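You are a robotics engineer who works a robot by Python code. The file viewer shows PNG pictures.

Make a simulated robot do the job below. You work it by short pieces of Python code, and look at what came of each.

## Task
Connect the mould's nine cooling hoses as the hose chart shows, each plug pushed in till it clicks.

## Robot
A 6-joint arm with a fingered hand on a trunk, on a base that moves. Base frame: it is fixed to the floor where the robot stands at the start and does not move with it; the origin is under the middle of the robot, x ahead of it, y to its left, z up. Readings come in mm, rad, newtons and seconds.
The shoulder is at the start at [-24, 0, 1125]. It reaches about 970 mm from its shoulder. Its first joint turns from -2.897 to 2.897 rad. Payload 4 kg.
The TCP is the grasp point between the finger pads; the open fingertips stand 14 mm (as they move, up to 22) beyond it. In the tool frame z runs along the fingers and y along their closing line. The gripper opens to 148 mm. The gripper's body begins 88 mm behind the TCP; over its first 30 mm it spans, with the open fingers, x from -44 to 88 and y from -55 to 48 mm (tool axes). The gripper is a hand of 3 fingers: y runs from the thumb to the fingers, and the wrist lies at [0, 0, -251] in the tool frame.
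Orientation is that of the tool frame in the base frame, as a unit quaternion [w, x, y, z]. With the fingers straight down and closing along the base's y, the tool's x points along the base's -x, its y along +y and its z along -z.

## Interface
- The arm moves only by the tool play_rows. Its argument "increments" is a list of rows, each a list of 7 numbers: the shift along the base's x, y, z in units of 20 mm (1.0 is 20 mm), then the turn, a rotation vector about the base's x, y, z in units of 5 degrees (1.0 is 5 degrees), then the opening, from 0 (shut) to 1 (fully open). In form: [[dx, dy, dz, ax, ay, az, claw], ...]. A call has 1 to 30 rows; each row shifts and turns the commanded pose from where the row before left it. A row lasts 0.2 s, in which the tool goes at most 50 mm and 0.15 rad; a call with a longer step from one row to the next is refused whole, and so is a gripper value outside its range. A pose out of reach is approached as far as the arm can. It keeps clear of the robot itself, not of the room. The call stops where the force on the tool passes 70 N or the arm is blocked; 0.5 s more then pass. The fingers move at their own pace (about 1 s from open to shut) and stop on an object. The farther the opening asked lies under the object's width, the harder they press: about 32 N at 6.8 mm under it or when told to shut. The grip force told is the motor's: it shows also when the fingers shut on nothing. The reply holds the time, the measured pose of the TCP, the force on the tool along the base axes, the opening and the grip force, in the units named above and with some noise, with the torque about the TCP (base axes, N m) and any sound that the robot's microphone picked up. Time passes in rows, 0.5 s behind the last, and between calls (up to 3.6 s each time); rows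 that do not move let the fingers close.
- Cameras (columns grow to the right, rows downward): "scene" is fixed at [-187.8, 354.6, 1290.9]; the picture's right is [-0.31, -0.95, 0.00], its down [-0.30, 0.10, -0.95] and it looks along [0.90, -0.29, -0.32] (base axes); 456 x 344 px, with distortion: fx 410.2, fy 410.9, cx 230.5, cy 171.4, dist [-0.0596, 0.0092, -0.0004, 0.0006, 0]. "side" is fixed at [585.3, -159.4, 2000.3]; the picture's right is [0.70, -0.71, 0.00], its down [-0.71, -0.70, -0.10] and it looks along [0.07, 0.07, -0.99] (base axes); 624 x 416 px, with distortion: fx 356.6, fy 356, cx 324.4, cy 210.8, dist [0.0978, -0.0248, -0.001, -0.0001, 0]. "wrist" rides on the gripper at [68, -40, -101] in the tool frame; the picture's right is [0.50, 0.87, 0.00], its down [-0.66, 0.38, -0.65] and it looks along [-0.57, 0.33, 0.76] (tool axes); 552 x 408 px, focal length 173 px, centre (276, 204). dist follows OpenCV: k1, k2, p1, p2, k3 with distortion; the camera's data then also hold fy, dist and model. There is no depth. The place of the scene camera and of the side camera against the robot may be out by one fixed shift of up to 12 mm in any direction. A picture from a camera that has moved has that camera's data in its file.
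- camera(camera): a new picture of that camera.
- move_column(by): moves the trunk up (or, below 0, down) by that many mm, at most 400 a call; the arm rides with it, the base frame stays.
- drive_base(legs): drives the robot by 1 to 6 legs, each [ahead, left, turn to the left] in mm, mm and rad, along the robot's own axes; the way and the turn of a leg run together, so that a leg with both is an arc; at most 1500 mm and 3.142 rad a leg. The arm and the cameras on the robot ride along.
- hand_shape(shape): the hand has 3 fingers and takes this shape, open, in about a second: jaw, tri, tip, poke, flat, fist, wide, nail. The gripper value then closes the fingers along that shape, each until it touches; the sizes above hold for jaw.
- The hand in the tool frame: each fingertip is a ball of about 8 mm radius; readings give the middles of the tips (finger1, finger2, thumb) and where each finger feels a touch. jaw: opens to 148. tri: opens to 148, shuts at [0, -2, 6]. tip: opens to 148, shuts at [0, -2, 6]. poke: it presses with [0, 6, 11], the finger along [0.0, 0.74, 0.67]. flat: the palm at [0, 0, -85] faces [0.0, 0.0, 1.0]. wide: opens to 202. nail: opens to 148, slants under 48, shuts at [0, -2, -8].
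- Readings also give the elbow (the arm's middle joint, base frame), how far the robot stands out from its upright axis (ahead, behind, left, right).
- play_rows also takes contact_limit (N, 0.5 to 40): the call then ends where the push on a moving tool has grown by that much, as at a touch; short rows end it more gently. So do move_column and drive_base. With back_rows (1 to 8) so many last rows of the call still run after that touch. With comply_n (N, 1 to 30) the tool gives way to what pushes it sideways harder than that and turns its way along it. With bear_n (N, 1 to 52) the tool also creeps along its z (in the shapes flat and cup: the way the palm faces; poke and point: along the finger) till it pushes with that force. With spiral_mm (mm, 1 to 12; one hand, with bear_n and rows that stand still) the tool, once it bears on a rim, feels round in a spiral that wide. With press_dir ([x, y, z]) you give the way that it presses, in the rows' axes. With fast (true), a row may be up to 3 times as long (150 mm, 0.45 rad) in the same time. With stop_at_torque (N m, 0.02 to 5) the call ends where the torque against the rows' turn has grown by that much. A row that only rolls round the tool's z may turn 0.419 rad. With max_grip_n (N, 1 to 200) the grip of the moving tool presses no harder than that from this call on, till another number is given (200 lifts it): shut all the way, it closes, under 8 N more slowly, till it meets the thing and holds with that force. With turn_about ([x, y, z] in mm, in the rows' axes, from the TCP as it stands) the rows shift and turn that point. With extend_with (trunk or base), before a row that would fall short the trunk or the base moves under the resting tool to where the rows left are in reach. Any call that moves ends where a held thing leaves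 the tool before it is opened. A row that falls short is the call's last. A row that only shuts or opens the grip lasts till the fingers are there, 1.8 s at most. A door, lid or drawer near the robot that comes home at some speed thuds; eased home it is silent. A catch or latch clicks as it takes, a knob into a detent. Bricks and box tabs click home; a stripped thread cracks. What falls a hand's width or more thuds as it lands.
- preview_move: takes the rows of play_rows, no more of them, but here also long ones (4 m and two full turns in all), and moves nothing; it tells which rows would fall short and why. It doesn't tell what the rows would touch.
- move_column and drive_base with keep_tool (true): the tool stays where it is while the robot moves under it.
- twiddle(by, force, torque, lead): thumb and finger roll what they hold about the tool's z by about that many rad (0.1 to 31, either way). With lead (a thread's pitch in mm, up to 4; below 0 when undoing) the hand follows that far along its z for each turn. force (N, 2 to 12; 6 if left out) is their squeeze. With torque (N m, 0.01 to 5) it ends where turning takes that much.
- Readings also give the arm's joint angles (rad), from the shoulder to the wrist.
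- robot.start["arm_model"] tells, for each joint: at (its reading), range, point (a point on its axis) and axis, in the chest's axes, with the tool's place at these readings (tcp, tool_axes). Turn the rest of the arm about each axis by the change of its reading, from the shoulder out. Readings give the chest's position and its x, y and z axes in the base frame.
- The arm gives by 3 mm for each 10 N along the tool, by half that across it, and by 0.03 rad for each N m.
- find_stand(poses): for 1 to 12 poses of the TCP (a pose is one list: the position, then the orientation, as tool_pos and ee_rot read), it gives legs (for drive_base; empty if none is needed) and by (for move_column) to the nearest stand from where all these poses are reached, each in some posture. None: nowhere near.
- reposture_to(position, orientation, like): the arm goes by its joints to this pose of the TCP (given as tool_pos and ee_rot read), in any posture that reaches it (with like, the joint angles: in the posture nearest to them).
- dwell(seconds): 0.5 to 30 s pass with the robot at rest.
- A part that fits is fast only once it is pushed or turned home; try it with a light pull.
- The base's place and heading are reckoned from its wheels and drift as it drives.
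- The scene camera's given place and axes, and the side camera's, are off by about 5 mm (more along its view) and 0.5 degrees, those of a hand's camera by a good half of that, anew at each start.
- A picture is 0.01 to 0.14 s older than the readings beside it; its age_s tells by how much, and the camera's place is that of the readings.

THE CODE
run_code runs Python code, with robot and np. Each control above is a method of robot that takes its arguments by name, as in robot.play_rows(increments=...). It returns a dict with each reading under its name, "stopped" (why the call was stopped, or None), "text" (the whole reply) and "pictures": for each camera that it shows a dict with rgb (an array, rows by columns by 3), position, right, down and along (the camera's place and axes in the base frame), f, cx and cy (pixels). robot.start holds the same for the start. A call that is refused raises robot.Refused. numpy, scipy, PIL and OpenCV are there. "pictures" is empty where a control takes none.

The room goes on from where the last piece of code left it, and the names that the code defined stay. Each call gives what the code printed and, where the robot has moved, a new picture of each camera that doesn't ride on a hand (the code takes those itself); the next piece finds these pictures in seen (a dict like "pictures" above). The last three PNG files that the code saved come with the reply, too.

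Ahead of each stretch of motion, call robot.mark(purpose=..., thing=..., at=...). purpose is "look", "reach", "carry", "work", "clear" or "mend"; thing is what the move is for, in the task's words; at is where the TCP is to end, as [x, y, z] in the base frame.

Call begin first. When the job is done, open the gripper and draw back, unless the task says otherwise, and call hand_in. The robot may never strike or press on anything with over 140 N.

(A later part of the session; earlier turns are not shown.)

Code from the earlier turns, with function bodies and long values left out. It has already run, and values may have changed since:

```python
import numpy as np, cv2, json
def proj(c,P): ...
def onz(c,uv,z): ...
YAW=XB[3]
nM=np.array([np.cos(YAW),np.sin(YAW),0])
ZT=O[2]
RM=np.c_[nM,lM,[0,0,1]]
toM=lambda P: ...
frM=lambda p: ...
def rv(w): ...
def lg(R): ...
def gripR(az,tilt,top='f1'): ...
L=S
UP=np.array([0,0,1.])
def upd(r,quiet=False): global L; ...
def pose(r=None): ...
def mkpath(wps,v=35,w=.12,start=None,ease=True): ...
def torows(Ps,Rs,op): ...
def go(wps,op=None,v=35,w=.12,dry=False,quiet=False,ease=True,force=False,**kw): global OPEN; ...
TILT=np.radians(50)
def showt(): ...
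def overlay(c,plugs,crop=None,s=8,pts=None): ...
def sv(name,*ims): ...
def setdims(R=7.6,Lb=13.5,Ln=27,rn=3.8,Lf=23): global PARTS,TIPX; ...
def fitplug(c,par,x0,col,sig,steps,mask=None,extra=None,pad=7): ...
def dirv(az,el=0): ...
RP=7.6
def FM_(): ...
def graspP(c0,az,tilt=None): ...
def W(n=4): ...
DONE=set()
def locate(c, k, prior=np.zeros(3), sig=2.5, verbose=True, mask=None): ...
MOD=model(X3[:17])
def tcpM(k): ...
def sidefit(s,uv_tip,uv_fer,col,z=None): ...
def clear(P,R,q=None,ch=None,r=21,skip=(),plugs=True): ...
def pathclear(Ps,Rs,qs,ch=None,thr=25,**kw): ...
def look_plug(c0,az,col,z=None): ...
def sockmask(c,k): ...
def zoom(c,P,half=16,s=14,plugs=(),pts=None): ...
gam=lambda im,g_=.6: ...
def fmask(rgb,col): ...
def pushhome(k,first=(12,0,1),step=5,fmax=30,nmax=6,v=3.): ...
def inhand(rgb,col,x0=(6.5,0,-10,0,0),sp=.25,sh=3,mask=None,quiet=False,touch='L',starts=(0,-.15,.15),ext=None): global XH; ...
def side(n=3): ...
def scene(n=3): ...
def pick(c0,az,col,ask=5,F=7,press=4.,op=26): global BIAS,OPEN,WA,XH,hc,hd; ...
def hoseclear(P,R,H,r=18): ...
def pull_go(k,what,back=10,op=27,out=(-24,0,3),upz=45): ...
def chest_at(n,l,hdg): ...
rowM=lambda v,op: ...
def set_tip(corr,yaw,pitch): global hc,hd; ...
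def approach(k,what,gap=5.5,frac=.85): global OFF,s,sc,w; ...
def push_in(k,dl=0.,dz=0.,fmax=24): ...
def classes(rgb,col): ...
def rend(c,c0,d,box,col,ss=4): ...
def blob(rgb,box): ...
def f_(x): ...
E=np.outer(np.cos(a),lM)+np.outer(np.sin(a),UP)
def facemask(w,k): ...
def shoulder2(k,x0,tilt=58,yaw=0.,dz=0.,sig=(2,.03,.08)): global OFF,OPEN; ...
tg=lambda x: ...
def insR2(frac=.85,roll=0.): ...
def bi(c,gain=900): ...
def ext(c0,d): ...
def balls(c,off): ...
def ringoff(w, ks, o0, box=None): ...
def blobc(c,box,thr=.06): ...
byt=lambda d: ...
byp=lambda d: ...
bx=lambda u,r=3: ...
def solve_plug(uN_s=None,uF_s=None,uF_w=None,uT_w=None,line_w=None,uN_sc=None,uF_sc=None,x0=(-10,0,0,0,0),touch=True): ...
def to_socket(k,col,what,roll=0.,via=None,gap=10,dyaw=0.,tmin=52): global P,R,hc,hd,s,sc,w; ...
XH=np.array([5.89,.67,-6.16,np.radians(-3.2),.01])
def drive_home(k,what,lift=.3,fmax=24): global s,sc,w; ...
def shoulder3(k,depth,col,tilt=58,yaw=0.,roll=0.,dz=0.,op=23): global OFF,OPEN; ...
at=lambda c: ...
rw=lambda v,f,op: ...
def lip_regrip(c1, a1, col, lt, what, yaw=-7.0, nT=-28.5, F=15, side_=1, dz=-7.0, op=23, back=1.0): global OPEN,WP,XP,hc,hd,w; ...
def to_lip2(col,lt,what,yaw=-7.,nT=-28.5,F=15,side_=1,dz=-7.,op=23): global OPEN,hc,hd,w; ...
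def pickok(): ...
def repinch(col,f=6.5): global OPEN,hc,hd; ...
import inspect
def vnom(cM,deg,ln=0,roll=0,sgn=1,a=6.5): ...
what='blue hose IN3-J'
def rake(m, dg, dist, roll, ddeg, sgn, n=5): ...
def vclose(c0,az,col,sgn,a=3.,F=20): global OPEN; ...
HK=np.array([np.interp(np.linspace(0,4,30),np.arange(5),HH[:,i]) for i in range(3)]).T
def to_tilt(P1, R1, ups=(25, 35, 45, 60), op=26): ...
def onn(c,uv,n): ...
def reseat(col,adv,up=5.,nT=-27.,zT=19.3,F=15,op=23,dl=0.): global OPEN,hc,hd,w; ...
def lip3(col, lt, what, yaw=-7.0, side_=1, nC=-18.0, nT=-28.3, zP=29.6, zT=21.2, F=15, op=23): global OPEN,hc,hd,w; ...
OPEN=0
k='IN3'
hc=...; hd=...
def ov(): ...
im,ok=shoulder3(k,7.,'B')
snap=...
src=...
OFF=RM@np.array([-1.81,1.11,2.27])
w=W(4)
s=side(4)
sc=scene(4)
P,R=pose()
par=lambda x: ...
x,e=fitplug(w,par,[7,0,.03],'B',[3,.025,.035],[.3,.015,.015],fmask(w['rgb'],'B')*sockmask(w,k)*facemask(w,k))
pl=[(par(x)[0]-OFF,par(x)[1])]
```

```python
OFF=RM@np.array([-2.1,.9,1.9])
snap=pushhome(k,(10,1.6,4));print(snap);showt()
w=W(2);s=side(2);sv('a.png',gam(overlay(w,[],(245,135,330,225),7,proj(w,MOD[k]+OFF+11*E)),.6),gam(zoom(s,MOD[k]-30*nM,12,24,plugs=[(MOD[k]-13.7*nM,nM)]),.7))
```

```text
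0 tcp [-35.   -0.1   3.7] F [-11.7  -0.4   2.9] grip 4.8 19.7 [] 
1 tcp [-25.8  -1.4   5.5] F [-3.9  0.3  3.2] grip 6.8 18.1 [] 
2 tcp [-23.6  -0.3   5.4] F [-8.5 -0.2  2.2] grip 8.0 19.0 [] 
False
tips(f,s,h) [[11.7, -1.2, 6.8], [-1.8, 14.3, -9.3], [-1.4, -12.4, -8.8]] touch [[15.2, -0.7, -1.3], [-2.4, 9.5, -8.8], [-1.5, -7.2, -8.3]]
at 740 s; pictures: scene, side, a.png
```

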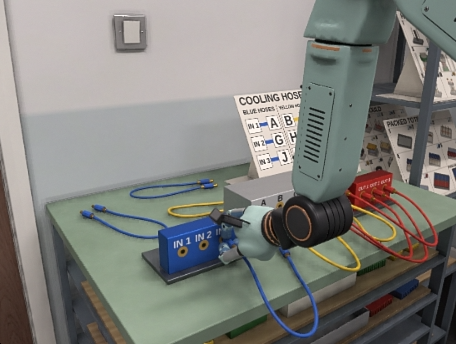

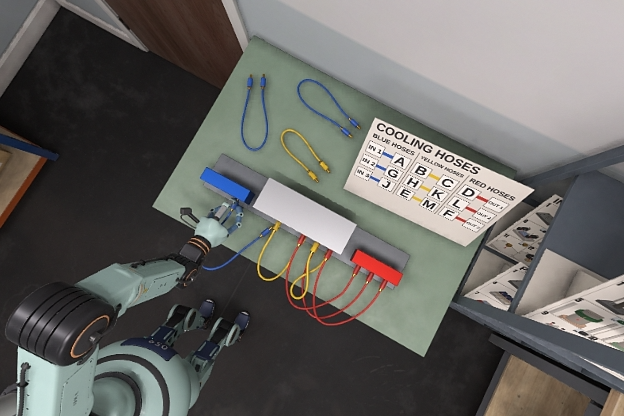

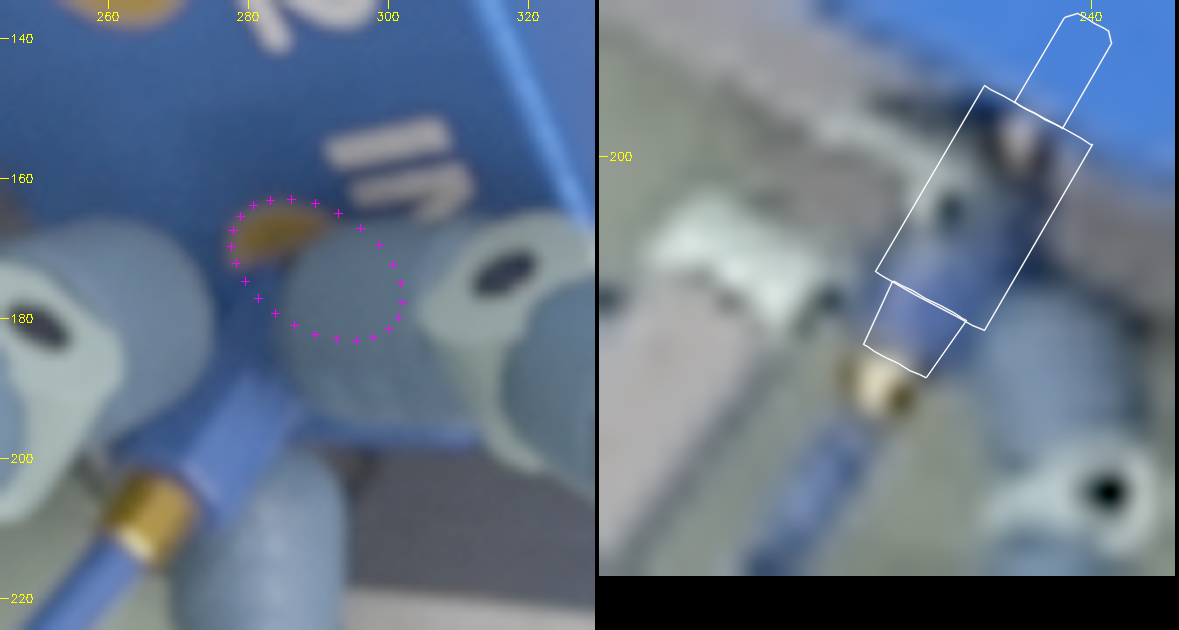

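```python
src=inspect.getsource(shoulder3).replace("[3,.025,.035],[.3,.015,.015]","[1.5,.02,.018],[.3,.015,.015]").replace("x0=np.array([depth,0,.02])","x0=np.array([depth,0,.05])").replace("np.abs(err).max()>7","np.abs(err).max()>5").replace("if ro and ro[0][1]>=12 and np.abs(ro[0][2]).max()<3.5:OFF=OFF+RM@np.r_[0,ro[0][2]*[.9,.6]]","OFF=.5*OFF+.5*locate(w,k,OFF)").replace("ro=ringoff(w,[k],OFF);print(ro)","pass")
exec(src);SH3=src
im,ok=shoulder3(k,6.5,'B');print(ok,tcpM(k))
w=W(2);sv('a.png',im,gam(overlay(w,[],(245,135,330,225),7,proj(w,MOD[k]+OFF+11*E)),.6))
```

```text
tips(f,s,h) [[14.4, 0.6, 9.0], [-1.7, 15.8, -10.5], [-2.2, -15.6, -10.2]] touch []
rings [('IN1', [0.4, 2.6], np.float64(10.47), 36), ('IN2', [0.7, 2.5], np.float64(10.49), 43), ('IN3', [0.9, 2.4], np.float64(10.48), 16)] off M [-1.45  0.48  1.87] res 0.2 dP [-0.18 -0.67  1.48]
stuck depth 9.1 yaw 1.0 pitch 3.1 e 0.163 shoulder err [-2.3  0.6  0.1] [0.6 0.2 0.5]
closed [-0.6 -0.1  1.5] 8.4 3.9
tips(f,s,h) [[11.9, 0.7, 5.8], [1.8, 11.2, -9.1], [1.8, -9.3, -7.6]] touch [[16.1, -0.2, -1.9], [1.5, 5.4, -8.8], [1.9, -2.2, -8.6]]
True [-41.84   0.62   6.01]
at 743 s; pictures: scene, side, a.png
```

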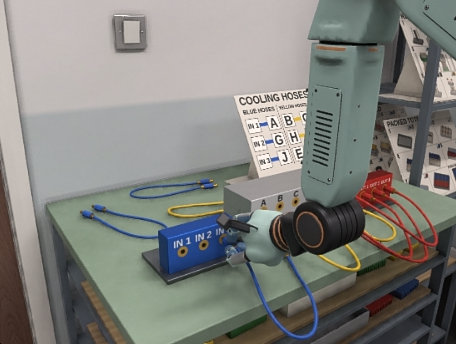

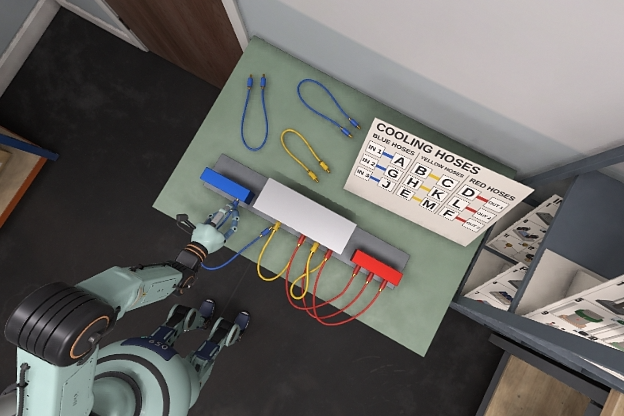

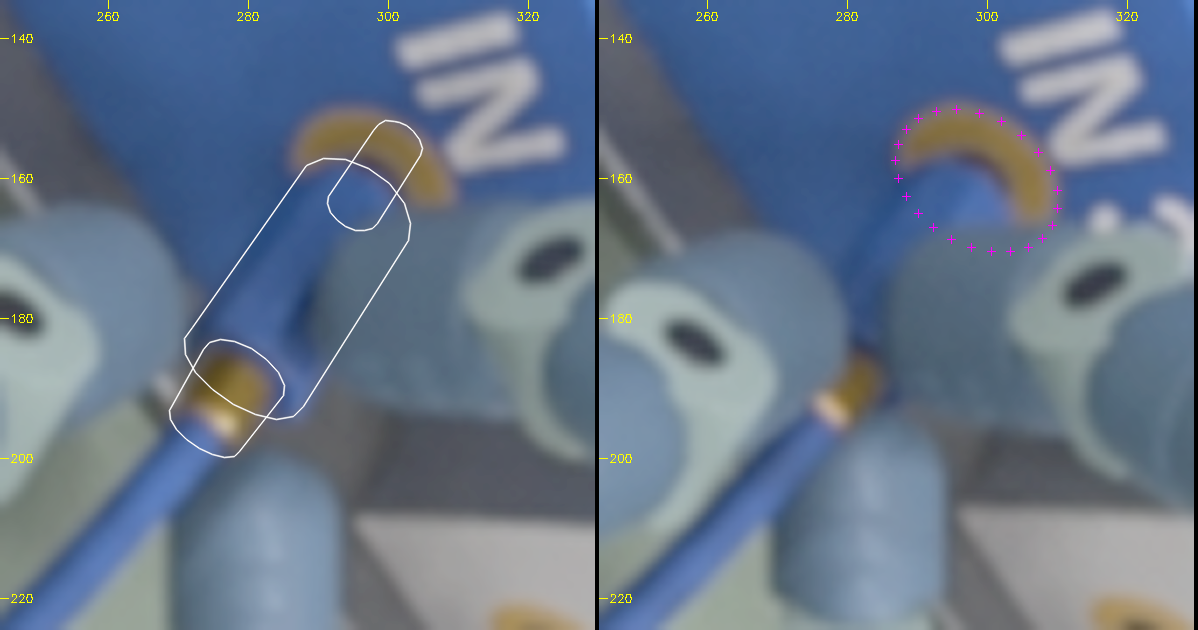

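```python
snap=pushhome(k,(12,0,1));print(snap);showt()
w=W(2);s=side(2);sv('a.png',gam(overlay(w,[],(245,135,330,225),7,proj(w,MOD[k]+OFF+11*E)),.6),gam(zoom(s,MOD[k]-30*nM,12,24,plugs=[(MOD[k]-13.7*nM,nM)]),.7))
```

```text
0 tcp [-35.5   1.    7.6] F [-12.   -0.1   3.5] grip 8.8 4.6 ['heard: snap'] 
True
tips(f,s,h) [[11.1, -0.1, 4.8], [0.8, 10.0, -10.6], [1.4, -9.9, -7.4]] touch [[15.0, -0.4, -2.9], [2.0, 4.4, -10.0], [3.2, -4.0, -8.6]]
at 745 s; pictures: scene, side, a.png
```

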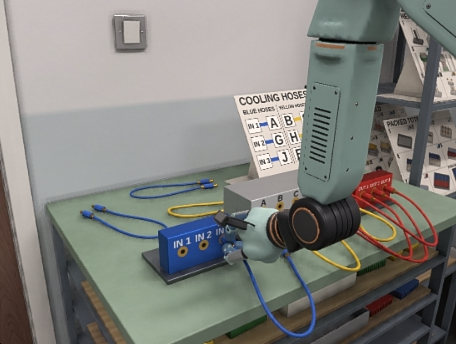

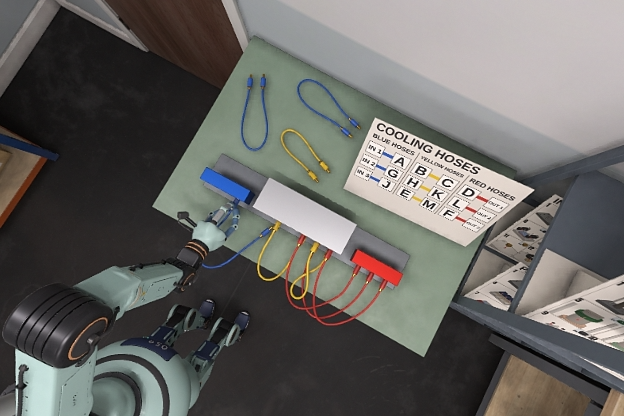

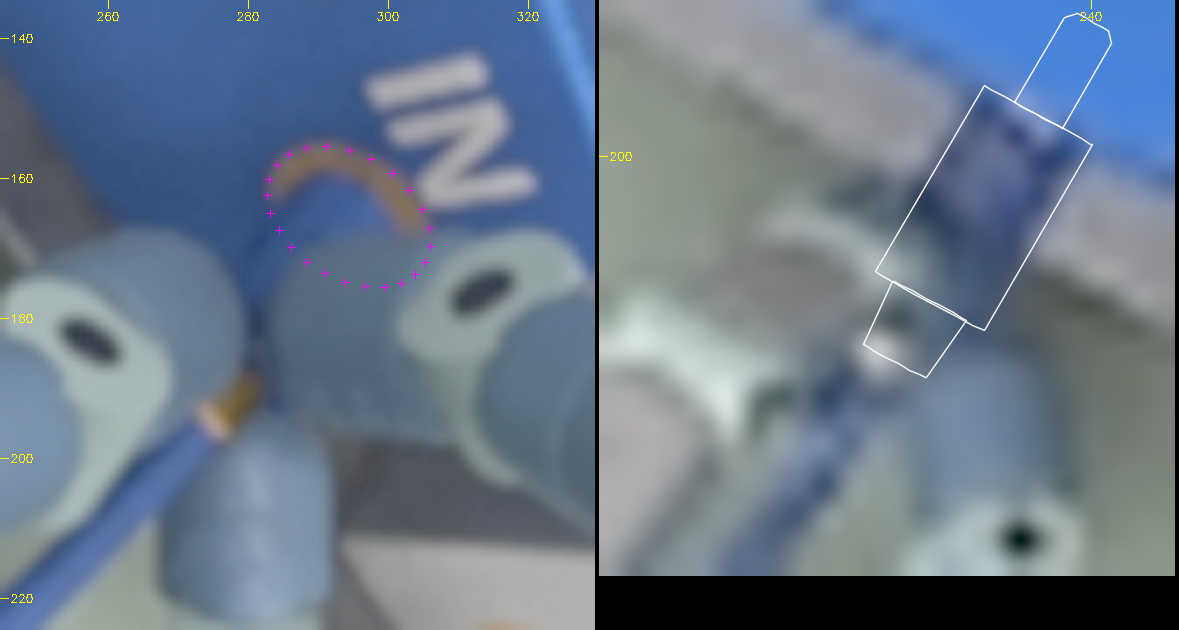

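```python
DONE.add('IN3')
im=pull_go('IN3',what,10,op=26,upz=32)
s=side(4);sc=scene(4)
cF,aF=sidefit(s,(271,225.5),(260.5,235),'B')
sv('b.png',im,gam(overlay(sc,[],(210,200,330,300),5),.7),gam(overlay(s,[(cF,dirv(aF))],(220,190,295,265),8),.8))
for da in (0,-8,-15):
    Pg,Rg=graspP(cF+OFF*[1,1,0],aF+np.radians(da));print(da,hoseclear(Pg,Rg,HK+OFF@RM,21),{k_:(round(v[0],1),v[1]) for k_,v in clear(Pg,Rg,r=21).items() if v[0]<12})
```

```text
pull [-37.8  -0.4   6.8] [5.9 0.1 2.7] []
side fit M [-47.1   90.01   7.6 ] dir -31.3 err 0.68
0 (np.float64(-5.8), 15, array([-107.75,   73.28,   24.99])) {'table': (np.float64(-1.4), 11), 'plugH': (np.float64(0.4), 1)}
-8 (np.float64(-4.1), 1, array([-37.41,  75.59,  35.04])) {'table': (np.float64(-1.4), 11), 'plugH': (np.float64(-0.8), 1)}
-15 (np.float64(-5.3), 1, array([-40.84,  75.66,  34.7 ])) {'table': (np.float64(-1.4), 11), 'plugH': (np.float64(-1.6), 1)}
at 749 s; pictures: scene, side, b.png
```

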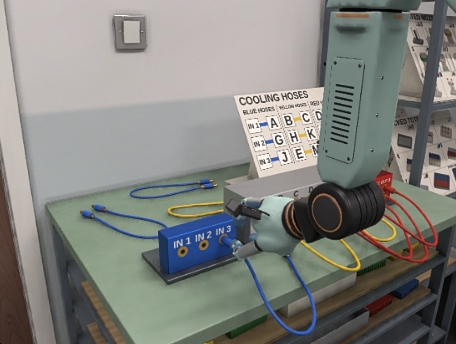

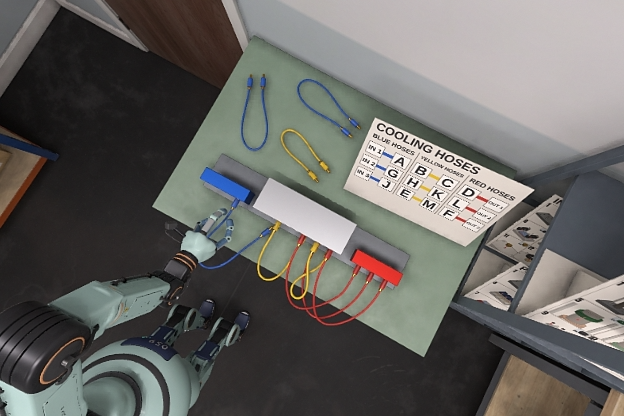

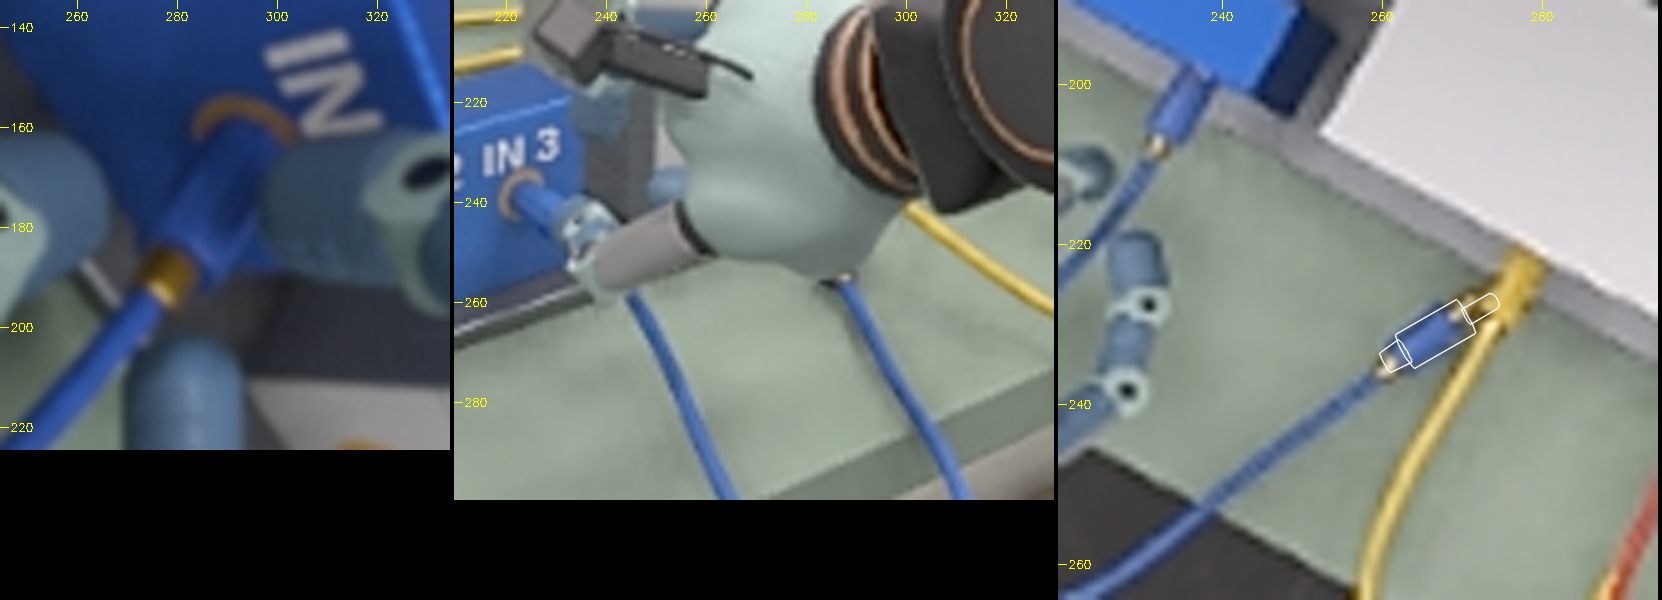

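```python
cF=frM([-49,92.5,RP])+OFF*[1,1,0];aF=YAW+np.radians(-26)
Pg,Rg=graspP(cF,aF);Pa=Pg-24*dirv(aF);aG=YAW+np.radians(-19);Rb=gripR(aG,TILT);Pb=Pa+RM@np.array([4,28,0])
robot.mark(purpose='reach',thing=what+', plug for J',at=list(map(float,Pg+RM@np.array([4,22,0]))))
P,R=pose()
wp=[(frM([-92,160,84]),rv(lg(Rg@R.T)*.6)@R),(Pa+RM@np.array([-8,8,28]),Rg),(Pa+2.5*UP,Rg)]
Ps,Rs,qs=go(wp,v=16,dry=True);pathclear(Ps,Rs,qs,thr=15);print([hoseclear(p,r_,HK+OFF@RM,21)[0] for p,r_ in zip(Ps,Rs)])
r=go(wp,v=16,quiet=True);print(toM(pose()[0]),FM_());showt()
i0=gam(overlay(W(1),[],(235,120,345,240),5),.7)
r=go([(Pb+2.2*UP,Rb)],v=7,quiet=True,ease=False);print(toM(pose()[0]),FM_());showt()
c1,a1,im,w=look_plug(cF+RM@np.array([4,22,0]),aG,'B');s=side(3)
sv('b.png',i0,im,gam(overlay(s,[(c1-OFF*[1,1,0],dirv(a1))],(230,200,295,265),8),.8))
```

```text
rows 11 ikerr 0.0000 margin 0.14 maxstep 0.09 minJ6 0.82 qend [ 0.19  0.78  2.26  0.42 -0.84  1.05]
clear {'table': (1.1, 'sph11', 'row11')}
[np.float64(100.5), np.float64(97.2), np.float64(89.4), np.float64(78.9), np.float64(68.9), np.float64(58.4), np.float64(44.7), np.float64(30.4), np.float64(16.4), np.float64(4.4), np.float64(1.6), np.float64(1.6)]
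[-77.15 104.6   20.53] [0.77 0.81 3.1 ]
tips(f,s,h) [[18.5, -0.3, 11.8], [-3.5, 17.9, -11.8], [-2.4, -18.0, -12.9]] touch [None, None, [2.0, -16.7, -21.3]]
[-72.82 136.53  21.43] [-0.1   0.35  0.6 ]
tips(f,s,h) [[18.5, -0.3, 11.8], [-3.5, 17.9, -11.8], [-2.4, -18.0, -12.9]] touch [None, None, [1.0, -17.6, -22.2]]
wrist fit M [-45.03 116.21   7.6 ] dir -24.1 moved [1.7 1.  0. ] err 0.233 dP [-0.66 -3.24 -0.15]
at 753 s; pictures: scene, side, b.png
```

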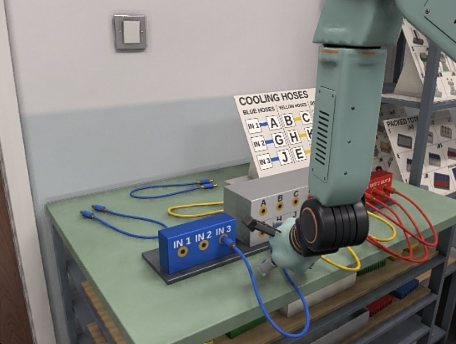

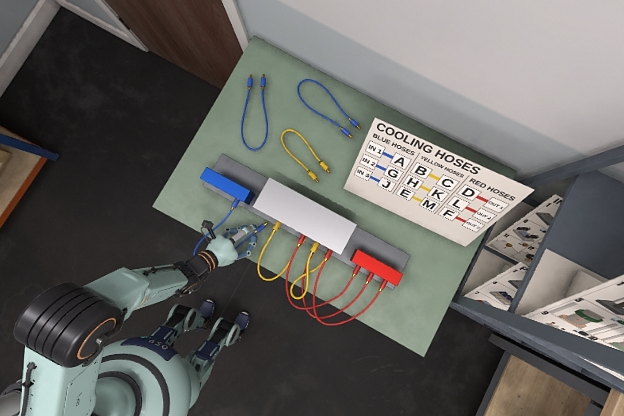

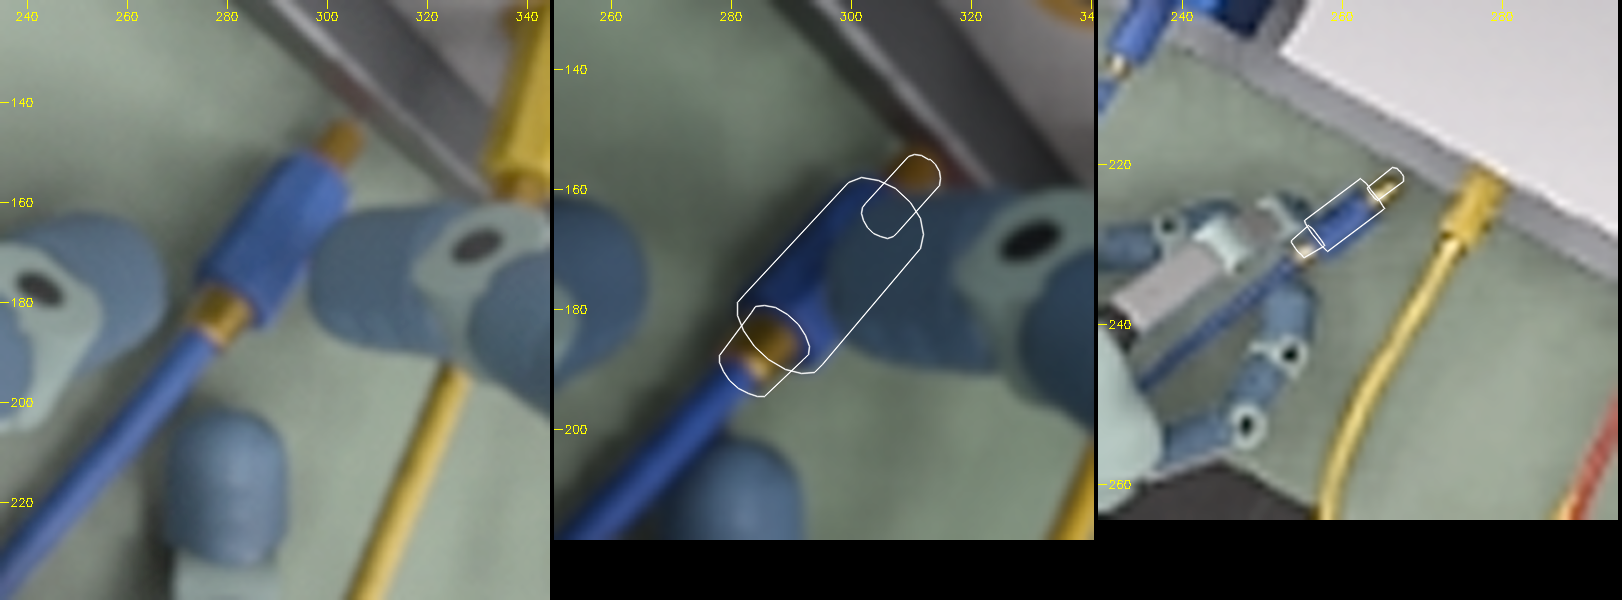

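```python
def lipfit(col,x0):
    global w
    w=W(2);n0=-14.5+OFF@nM;z0=7.5+OFF[2]
    def par(x):
        p=x[3];return frM([x[0],x[1],z0+RP/np.cos(p)+min(x[0]-n0,0)*np.tan(max(p,0))]),dirv(YAW+x[2],p)
    M=fmask(w['rgb'],col)*facemask(w,'IN1');out=[]
    for dn,p in((0,.03),(-5,.2),(-10,.33)):
        x,e=fitplug(w,par,[x0[0]+dn,x0[1],x0[2],p],col,[5,2.5,.1,.12],[.3,.3,.015,.015],M);out.append((e,x))
    out.sort(key=lambda o:o[0]);e,x=out[0];print('on lip: centre',toM(par(x)[0]).round(1),'yaw,pitch',np.degrees(x[2:]).round(1),[round(float(o[0]),3) for o in out])
    return x,e,gam(overlay(w,[par(x)],(240,140,325,230),6),.7)
def lip_lay(col,lt,what,yaw=-7.,side_=1,nC=-17.,nT=-28.3,zP=26.8,op=24):
    # the lightly held plug goes onto the plate with its middle at the lip's edge; the fingers open and draw back above it
    global OPEN
    P,R=pose();R2=gripR(YAW+np.radians(yaw),np.radians(51))
    tipo=(R2@(hc+TIPX*hd))@RM;f_=float(np.clip(XH[0]+(XH[2]+10.8)*.8,3,11.3))
    P2=frM([nC-f_,lt-tipo[1]+side_*.8,zP+max(0,7-f_)*.4]);Rm=rv(lg(R2@R.T)*.7)@R;M2=lambda v:P2+RM@np.array(v,float)
    wp=[(P+RM@np.array([-1,0,10]),rv(lg(R2@R.T)*.1)@R),(M2([-24,5*side_,5]),Rm),(M2([-13,6*side_,4.5]),R2),(M2([-3,4*side_,3.5]),R2),(P2,R2)]
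    robot.mark(purpose='carry',thing=what+', plug onto the lip for a firm grip',at=list(map(float,P2)))
    r=go(wp,v=10,w=.11,quiet=True,ease=False);F=FM_();print('at lip',r['stopped'],toM(pose()[0]).round(1),F.round(1));showt()
    i1=gam(overlay(W(1),[],(240,140,325,230),6),.7)
    if r['stopped'] or not L.get('touch') or np.abs(F).max()>5:print('CHECK lip');return None,[i1]
    P,R=pose();m=toM(P);cM=toM(P+R@hc);b=np.clip(nT-m[0],-9,0);d=np.array([b,b*np.tan(np.radians(yaw)),0])
    robot.mark(purpose='reach',thing=what+', firm grip on the plug at the lip',at=list(map(float,P+RM@d-6*UP)))
    OPEN=op/148;r=upd(robot.play_rows(increments=[rowM([0,0,0],OPEN),rowM(d,OPEN)]),True);print('open',toM(pose()[0]).round(1),FM_().round(1));showt()
    x,e,i2=lipfit(col,[m[0]+f_,cM[1],np.radians(yaw)]);return (x,e),[i1,i2]
def lip_take(col,x,F=15,f=7.,zT=20.8,nT=-28.3):
    global OPEN,hc,hd,w
    P,R=pose();p=np.degrees(x[3]);yw=np.clip(x[2],-.3,.3);R2=gripR(YAW+yw,np.radians(np.clip(52+p*.3,52,58)))
    n=min(nT,x[0]-f);P2=frM([n,x[1]+(n-x[0])*np.tan(yw),zT]);d=(P2-P)@RM;print('take',d.round(1))
    wp=([(P2+(P[2]-P2[2])*UP*.9,R2)] if np.hypot(*d[:2])>2.5 else [])+[(P2,R2)]
    Ps,Rs=mkpath(wp,v=7,w=.1,ease=False);rows=torows(Ps,Rs,OPEN)+[rowM([0,0,0],OPEN),rowM([0,0,.01],0)]+[rowM([0,0,0],0)]*2
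    OPEN=0;r=upd(robot.play_rows(increments=rows,max_grip_n=F),True);print('regrip',r['stopped'],r['gripper_force'],r['grip_width'],FM_().round(1),toM(pose()[0]).round(1));showt()
    w=W(2);hc,hd,im2=inhand(w['rgb'],col,x0=(float(np.clip(x[0]-n,4,11)),0,-5,0,0),sp=.2,starts=(0,-.1),mask=facemask(w,'IN1'));P,R=pose()
    print('centre',toM(P+R@hc).round(1),'axis',((R@hd)@RM).round(2));return im2
def ntouch():return sum(t is not None and not isinstance(t,str) for t in (L.get('touch') or []))
c1=frM([-47,116.7,RP])
im=pick(c1-2*dirv(a1),a1+np.radians(2),'B',F=5,ask=6.5,press=2.5);ims=[im]
if ntouch()>=2 and 2.5<XH[0]<12 and abs(XH[2]+10)<3.5 and abs(XH[3])<.17:
    o,i_=lip_lay('B',150.6,what,yaw=-12.);ims+=i_
else:print('CHECK pick')
sv('a.png',*ims)
```

```text
STOPPED stopped in row 5: the force on the tool changed by as much as was asked; the commanded pose now lies on the row's line, as far along as the tool got
down: TCP-Pg [-0.8  0.6  0.6] F [-0.1  0.2 -1.1]
tips(f,s,h) [[6.8, -0.1, 6.4], [-0.8, 12.4, -6.4], [-1.5, -14.2, -8.2]] touch [None, [-2.1, 7.8, -8.0], [-1.7, -7.2, -10.2]]
grip 5.0 18.7 [-0.1  0.6  3.7] None tcp z 17.3
tips(f,s,h) [[8.2, 0.2, 5.5], [-1.1, 13.4, -9.5], [-0.8, -13.4, -8.9]] touch [None, [-0.5, 8.0, -9.6], [-0.3, -8.7, -12.3]]
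in hand [ 10.71  -0.77 -11.42] yaw,pitch [-2.98  0.61] tip [ 38.17  -2.2  -11.13] alts [(0.132, 0.6)] res [0.39]
at lip None [-27.7 158.8  27.4] [-0.4 -0.2 -0.1]
tips(f,s,h) [[9.0, 0.1, 5.2], [-0.6, 14.6, -8.0], [-0.8, -13.4, -8.9]] touch [[14.6, 1.1, -0.8], [-1.6, 7.5, -8.9], [-0.1, -7.9, -9.9]]
open [-28.7 157.8  25.8] [-0.1 -0.1  0.2]
tips(f,s,h) [[17.5, -0.4, 11.4], [-1.9, 16.6, -11.6], [-2.6, -18.9, -12.1]] touch []
on lip: centre [-18.3 156.9  16.8] yaw,pitch [-10.1   8.8] [0.097, 0.097, 0.121]
at 760 s; pictures: scene, side, a.png
```

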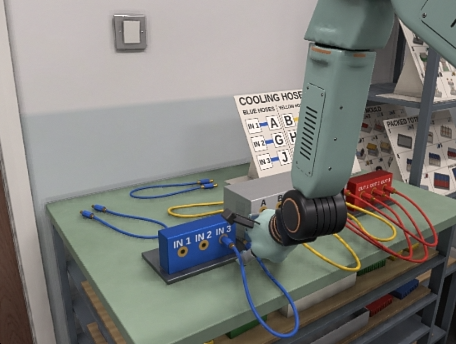

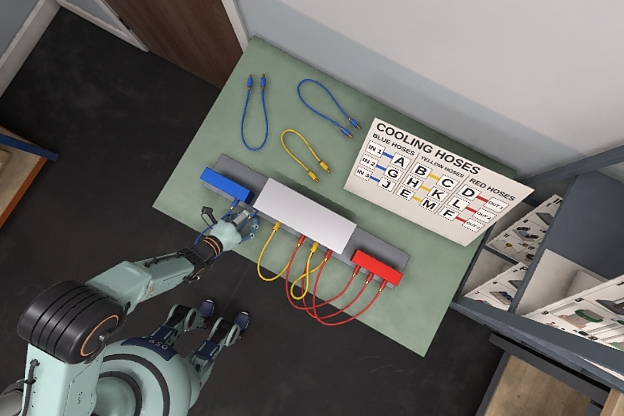

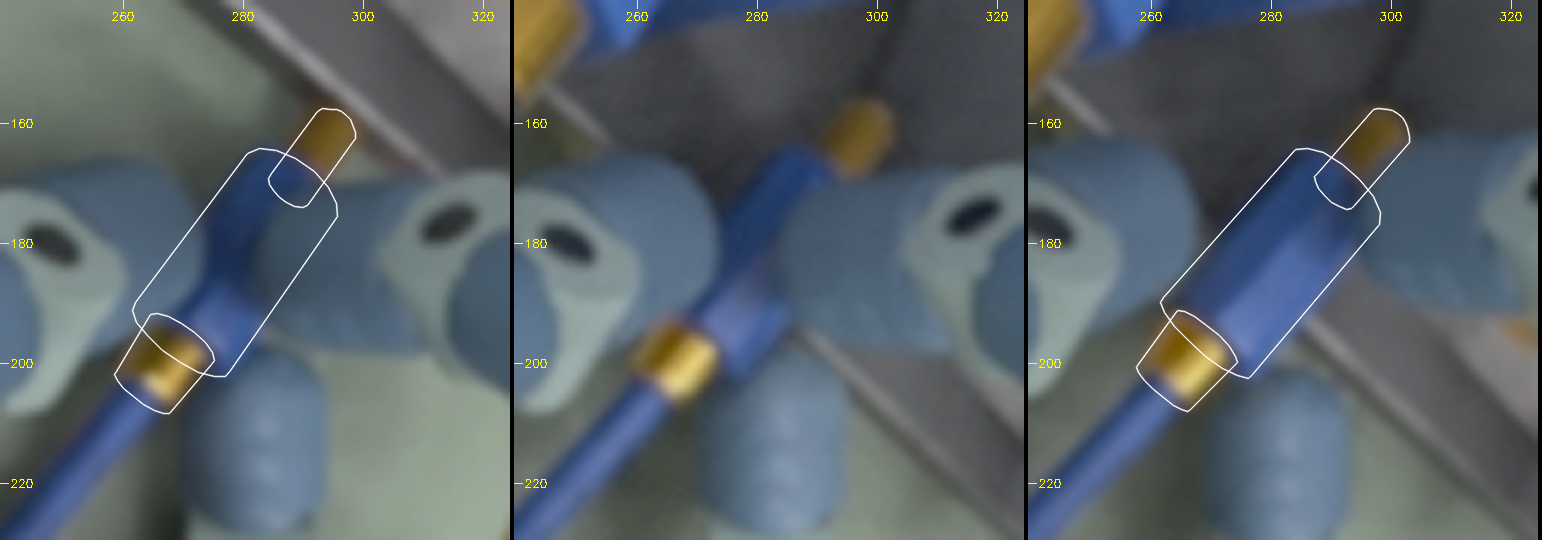

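```python
x,e,i1=lipfit('B',o[0][:3]);im=lip_take('B',x);sv('a.png',i1,im)
# clearances at J
k='J';HKs=[]
for u,z in (((272,229),33.5),((268,236),33),((263,246),30),((259.5,255),26),((257.5,264),20)):HKs.append(toM(onz(s,u,ZT+z)))
H1=np.array([np.interp(np.linspace(0,4,30),np.arange(5),np.array(HKs)[:,i]) for i in range(3)]).T+OFF@RM
for ro in (-10,0,10):
  for t in (52,58):
    Ri=rv(nM*np.radians(ro))@gripR(YAW,np.radians(t))
    for dep in (-10,13):
        Pi=MOD[k]+OFF+dep*nM-Ri@(hc+TIPX*hd);print(ro,t,dep,hoseclear(Pi,Ri,H1,14)[:2],{k_:(round(float(v[0]),1),v[1]) for k_,v in clear(Pi-OFF,Ri,r=14).items() if v[0]<8})
```

```text
on lip: centre [-18.3 157.   16.8] yaw,pitch [-10.4   8.2] [0.094, 0.095, 0.096]
take [ 0.4  0.9 -5. ]
regrip None 15.2 14.1 [-2.   0.3  1.5] [-27.6 158.9  23.6]
tips(f,s,h) [[12.5, -0.4, 7.4], [0.7, 13.5, -7.3], [0.3, -9.9, -8.3]] touch [[16.7, 0.7, 0.8], [1.0, 8.9, -7.3], [0.2, -5.7, -5.5]]
in hand [12.26  1.32 -7.02] yaw,pitch [-1.71 -7.33] tip [ 39.52   0.51 -10.53] alts [(0.097, -7.3), (0.098, -6.7)] res [ 0.29 -1.74]
centre [-15.2 155.3  17.7] axis [ 0.99 -0.15 -0.04]
-10 52 -10 (np.float64(-2.8), 26) {}
-10 52 13 (np.float64(-4.0), 26) {'mould': (4.7, 3), 'plugH': (2.4, 23), 'plugK': (5.0, 13)}
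-10 58 -10 (np.float64(-7.9), 26) {}
-10 58 13 (np.float64(-6.7), 26) {'mould': (7.1, 0), 'plugH': (4.8, 23), 'plugK': (3.0, 13)}
0 52 -10 (np.float64(4.7), 25) {}
0 52 13 (np.float64(3.6), 26) {'mould': (4.7, 3), 'plugH': (2.4, 23), 'plugK': (3.4, 13)}
0 58 -10 (np.float64(-3.1), 26) {}
0 58 13 (np.float64(-3.9), 26) {'mould': (7.1, 0), 'plugH': (2.6, 23), 'plugK': (3.5, 13)}
10 52 -10 (np.float64(11.0), 25) {}
10 52 13 (np.float64(10.1), 25) {'mould': (4.7, 3), 'plugH': (4.1, 23), 'plugK': (3.4, 13)}
10 58 -10 (np.float64(4.2), 26) {}
10 58 13 (np.float64(2.9), 26) {'mould': (7.1, 0), 'plugH': (2.1, 23), 'plugK': (5.4, 14)}
at 762 s; pictures: scene, side, a.png
```

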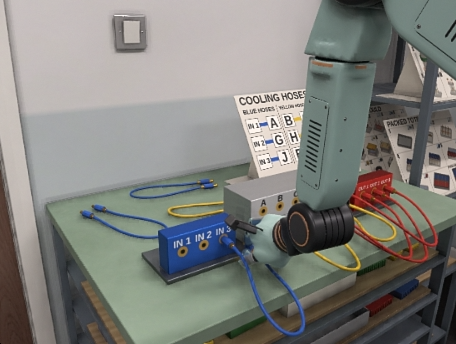

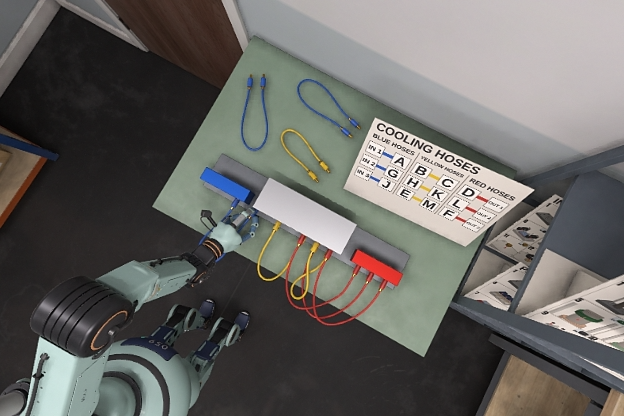

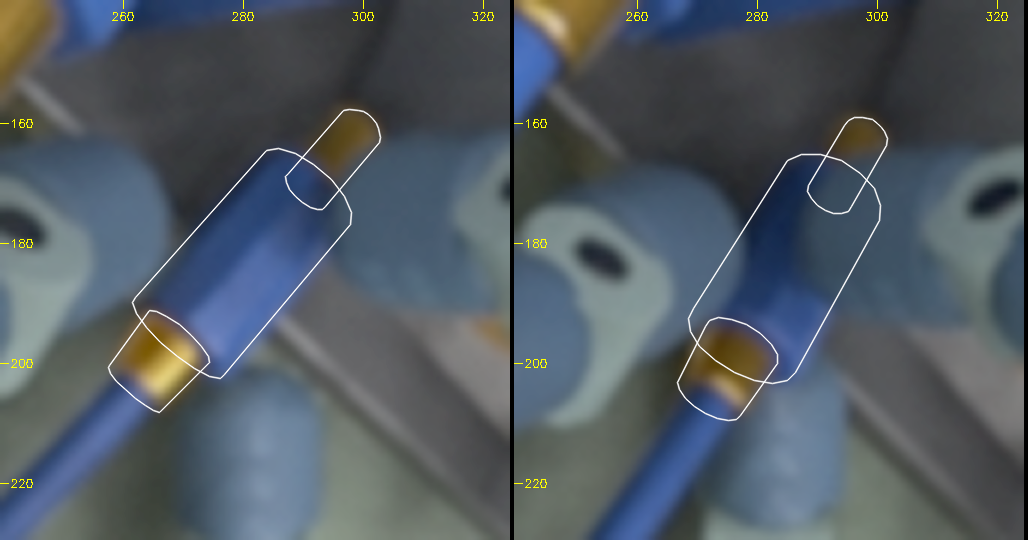

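```python
ok=to_socket('J','B',what,roll=3,via=[[-9,1.5,6],[-23,1,22],[-27,-35,48],[-24,-105,49],[-22,-132,36]])
```

```text
in hand [12.25  1.38 -7.03] yaw,pitch [-1.71 -7.19] tip [ 39.53   0.56 -10.47] alts [(0.097, -7.2)] res [ 0.44 -1.73]
move [ -23.4 -133.8   15.9] tilt 61
rows 18 ikerr 0.0002 margin 0.25 maxstep 0.05 minJ6 0.89 qend [ 0.63  0.87  2.16 -0.5  -1.04  1.18]
clear {'mould': (10.8, 'sph0', 'row0'), 'plate': (3.0, 'sph20', 'row0'), 'table': (5.9, 'sph23', 'row0')}
None [ 0.54  0.05 -0.3 ] 13.9 10.9
tips(f,s,h) [[10.8, 0.3, 7.0], [-1.6, 13.0, -9.8], [0.2, -12.3, -8.9]] touch [[10.4, 0.2, 0.6], [-0.4, 8.6, -8.4], [-0.6, -6.2, -8.0]]
[('J', 37, array([ 0.94, -0.13]), 0.06)] [-8.99 -0.46 -0.73] [ 1.   -0.01  0.06]
top nose [289.5 232.5] [289.62 233.06] scene model [298.7 224.7] wrist model [[275.4, 200.4], [298.8, 161.2]]
at 766 s; pictures: scene, side, a.png, b.png
```

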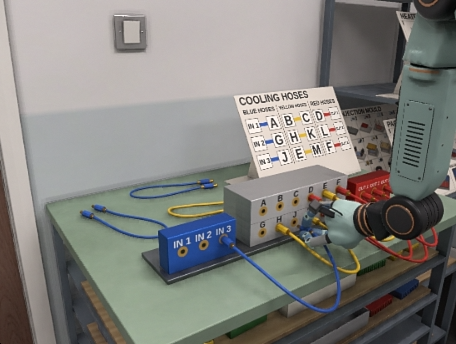

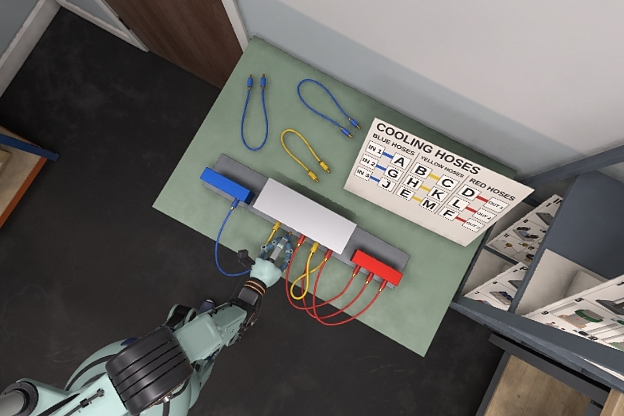

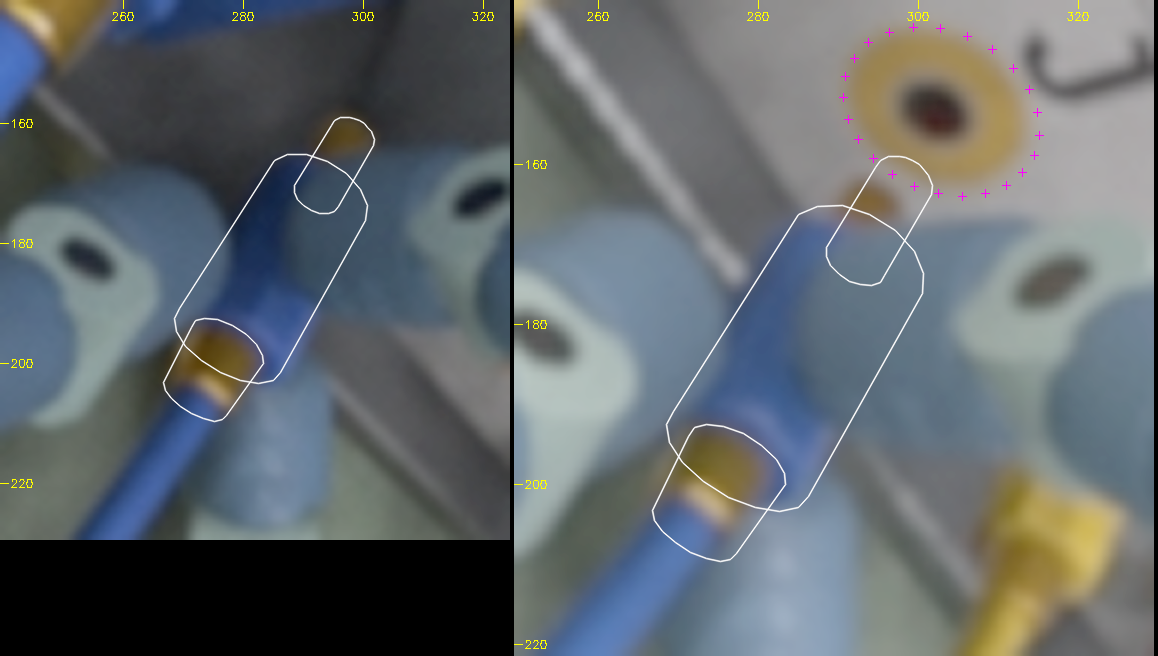

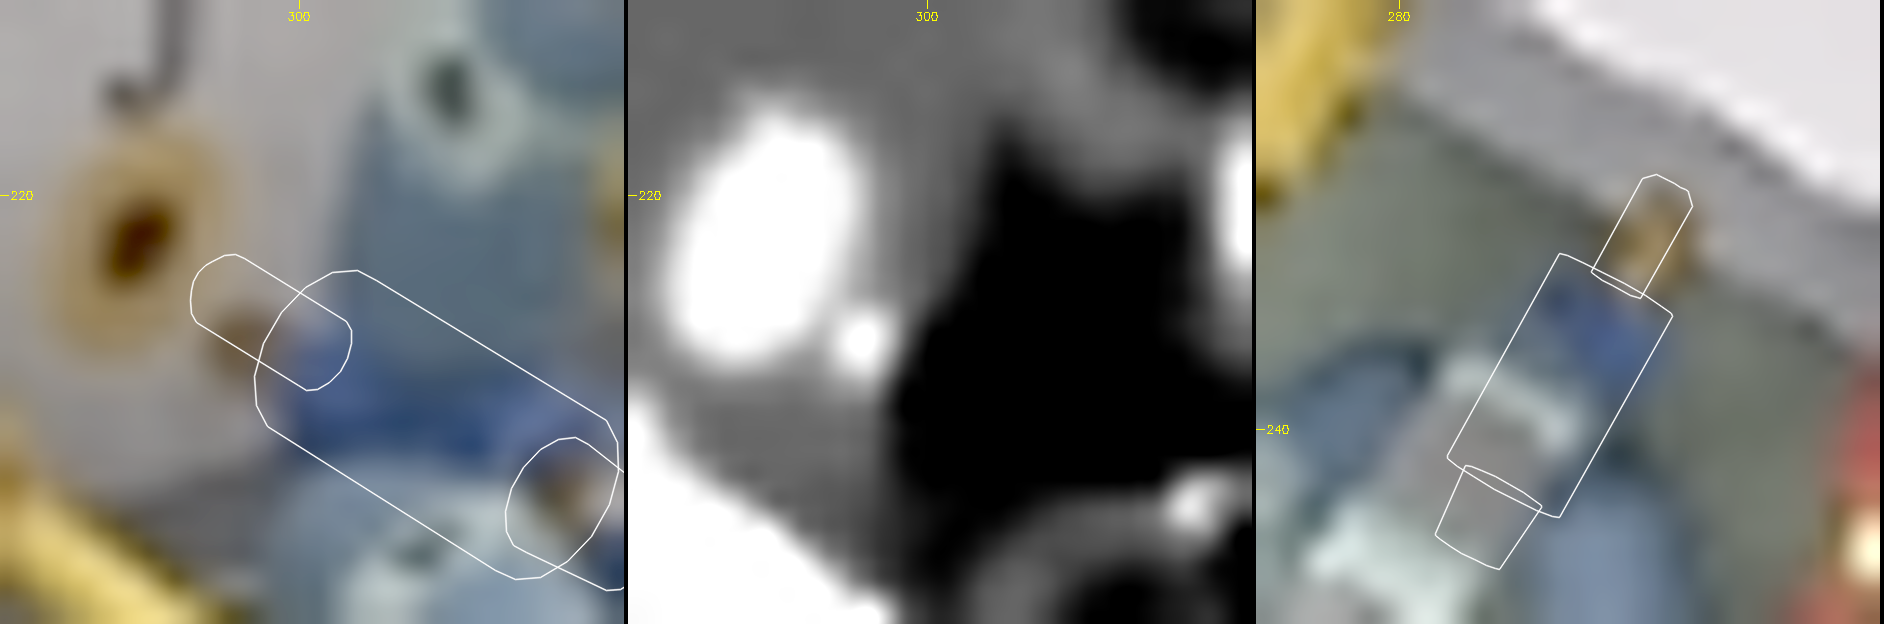

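```python
w=W(4);s=side(4);sc=scene(4)
OFF=locate(w,k,OFF)
hc,hd=solve_plug(uN_s=(289.6,233.1),uF_w=(274.6,200.1),uT_w=(295.4,164.5),uN_sc=(298.6,226.2),uF_sc=(310.7,231.8),x0=(-10,0,-3,0,0))
ov()
```

```text
rings [('B', [1.6, 1.8], np.float64(10.23), 48), ('C', [1.5, 1.9], np.float64(10.1), 48), ('G', [1.3, 1.7], np.float64(10.17), 42), ('J', [1.4, 1.7], np.float64(10.07), 32)] off M [-1.72  1.32  1.67] res 1.1 dP [-0.53  0.25  0.28]
tip [-9.9 -2.1 -4.9] yaw,pitch [-3.2 -3.3] res [ 0.8 -0.6  0.5 -0.2 -0.7 -1.1  1.9 -0.4  1.3  0.8  0.9  1.4 -0. ] sd [0.4 0.5 0.5]
in hand [11.3  1.1 -8. ] [ 0.97  0.03 -0.24]
at 766 s; pictures: b.png
```

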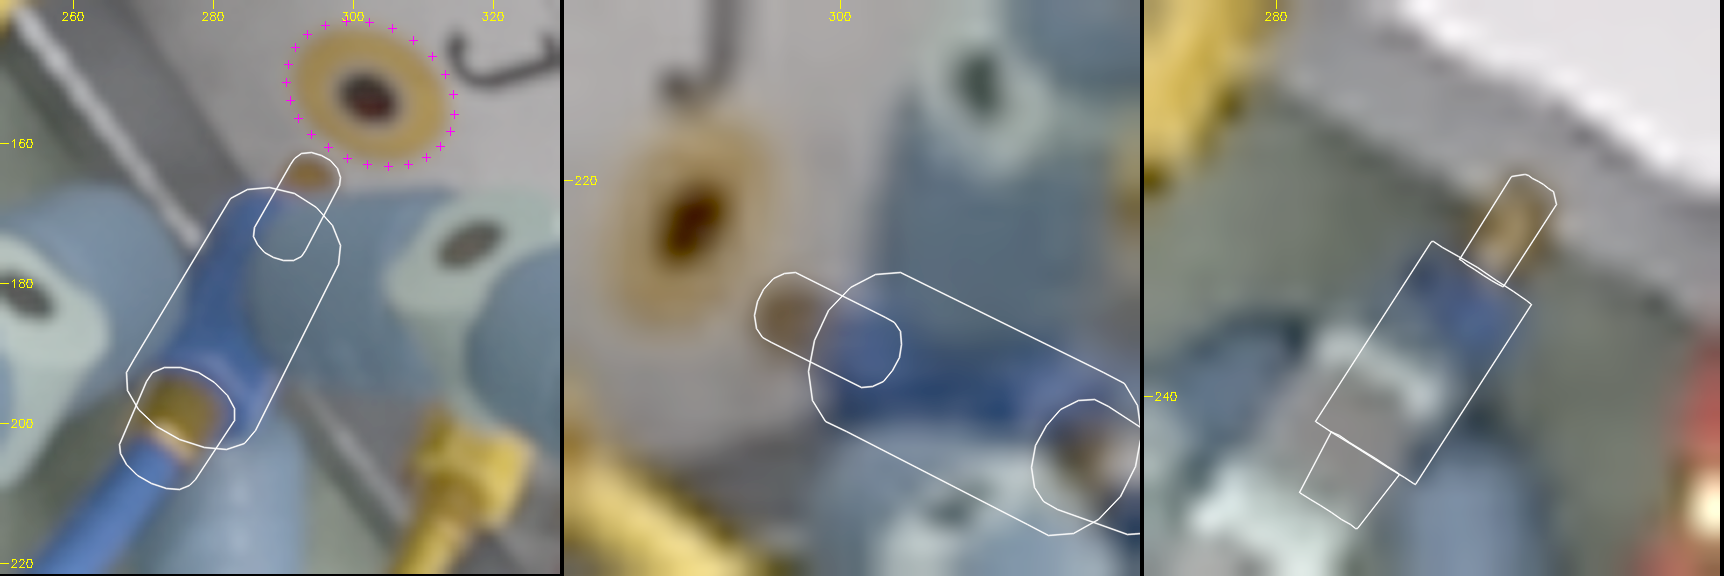

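```python
snap=drive_home(k,what,lift=.9,fmax=20);print(snap)
```

```text
STOPPED stopped in row 9: the force on the tool changed by as much as was asked; the commanded pose now lies on the row's line, as far along as the tool got
in [7.5 0.2 0.7] [-1.7  1.   2. ] [] 14.8
0 [ 8.6 -0.   0.9] [-11.2   0.6   3.1] [] 14.8
1 [11.7 -0.3  2.1] [-17.4   0.5   1.1] [] 14.8
2 [12.3 -0.8  3.3] [-18.8  -0.6   2.8] [] 15.0
3 [23.5  1.8  7. ] [-4.9  1.3  9.8] [] 14.8
tips(f,s,h) [[-0.1, -0.4, 3.1], [3.2, 11.6, -0.4], [-0.8, -9.9, -7.1]] touch [None, None, [0.8, -4.0, -6.8]]
False
at 771 s; pictures: scene, side, b.png
```

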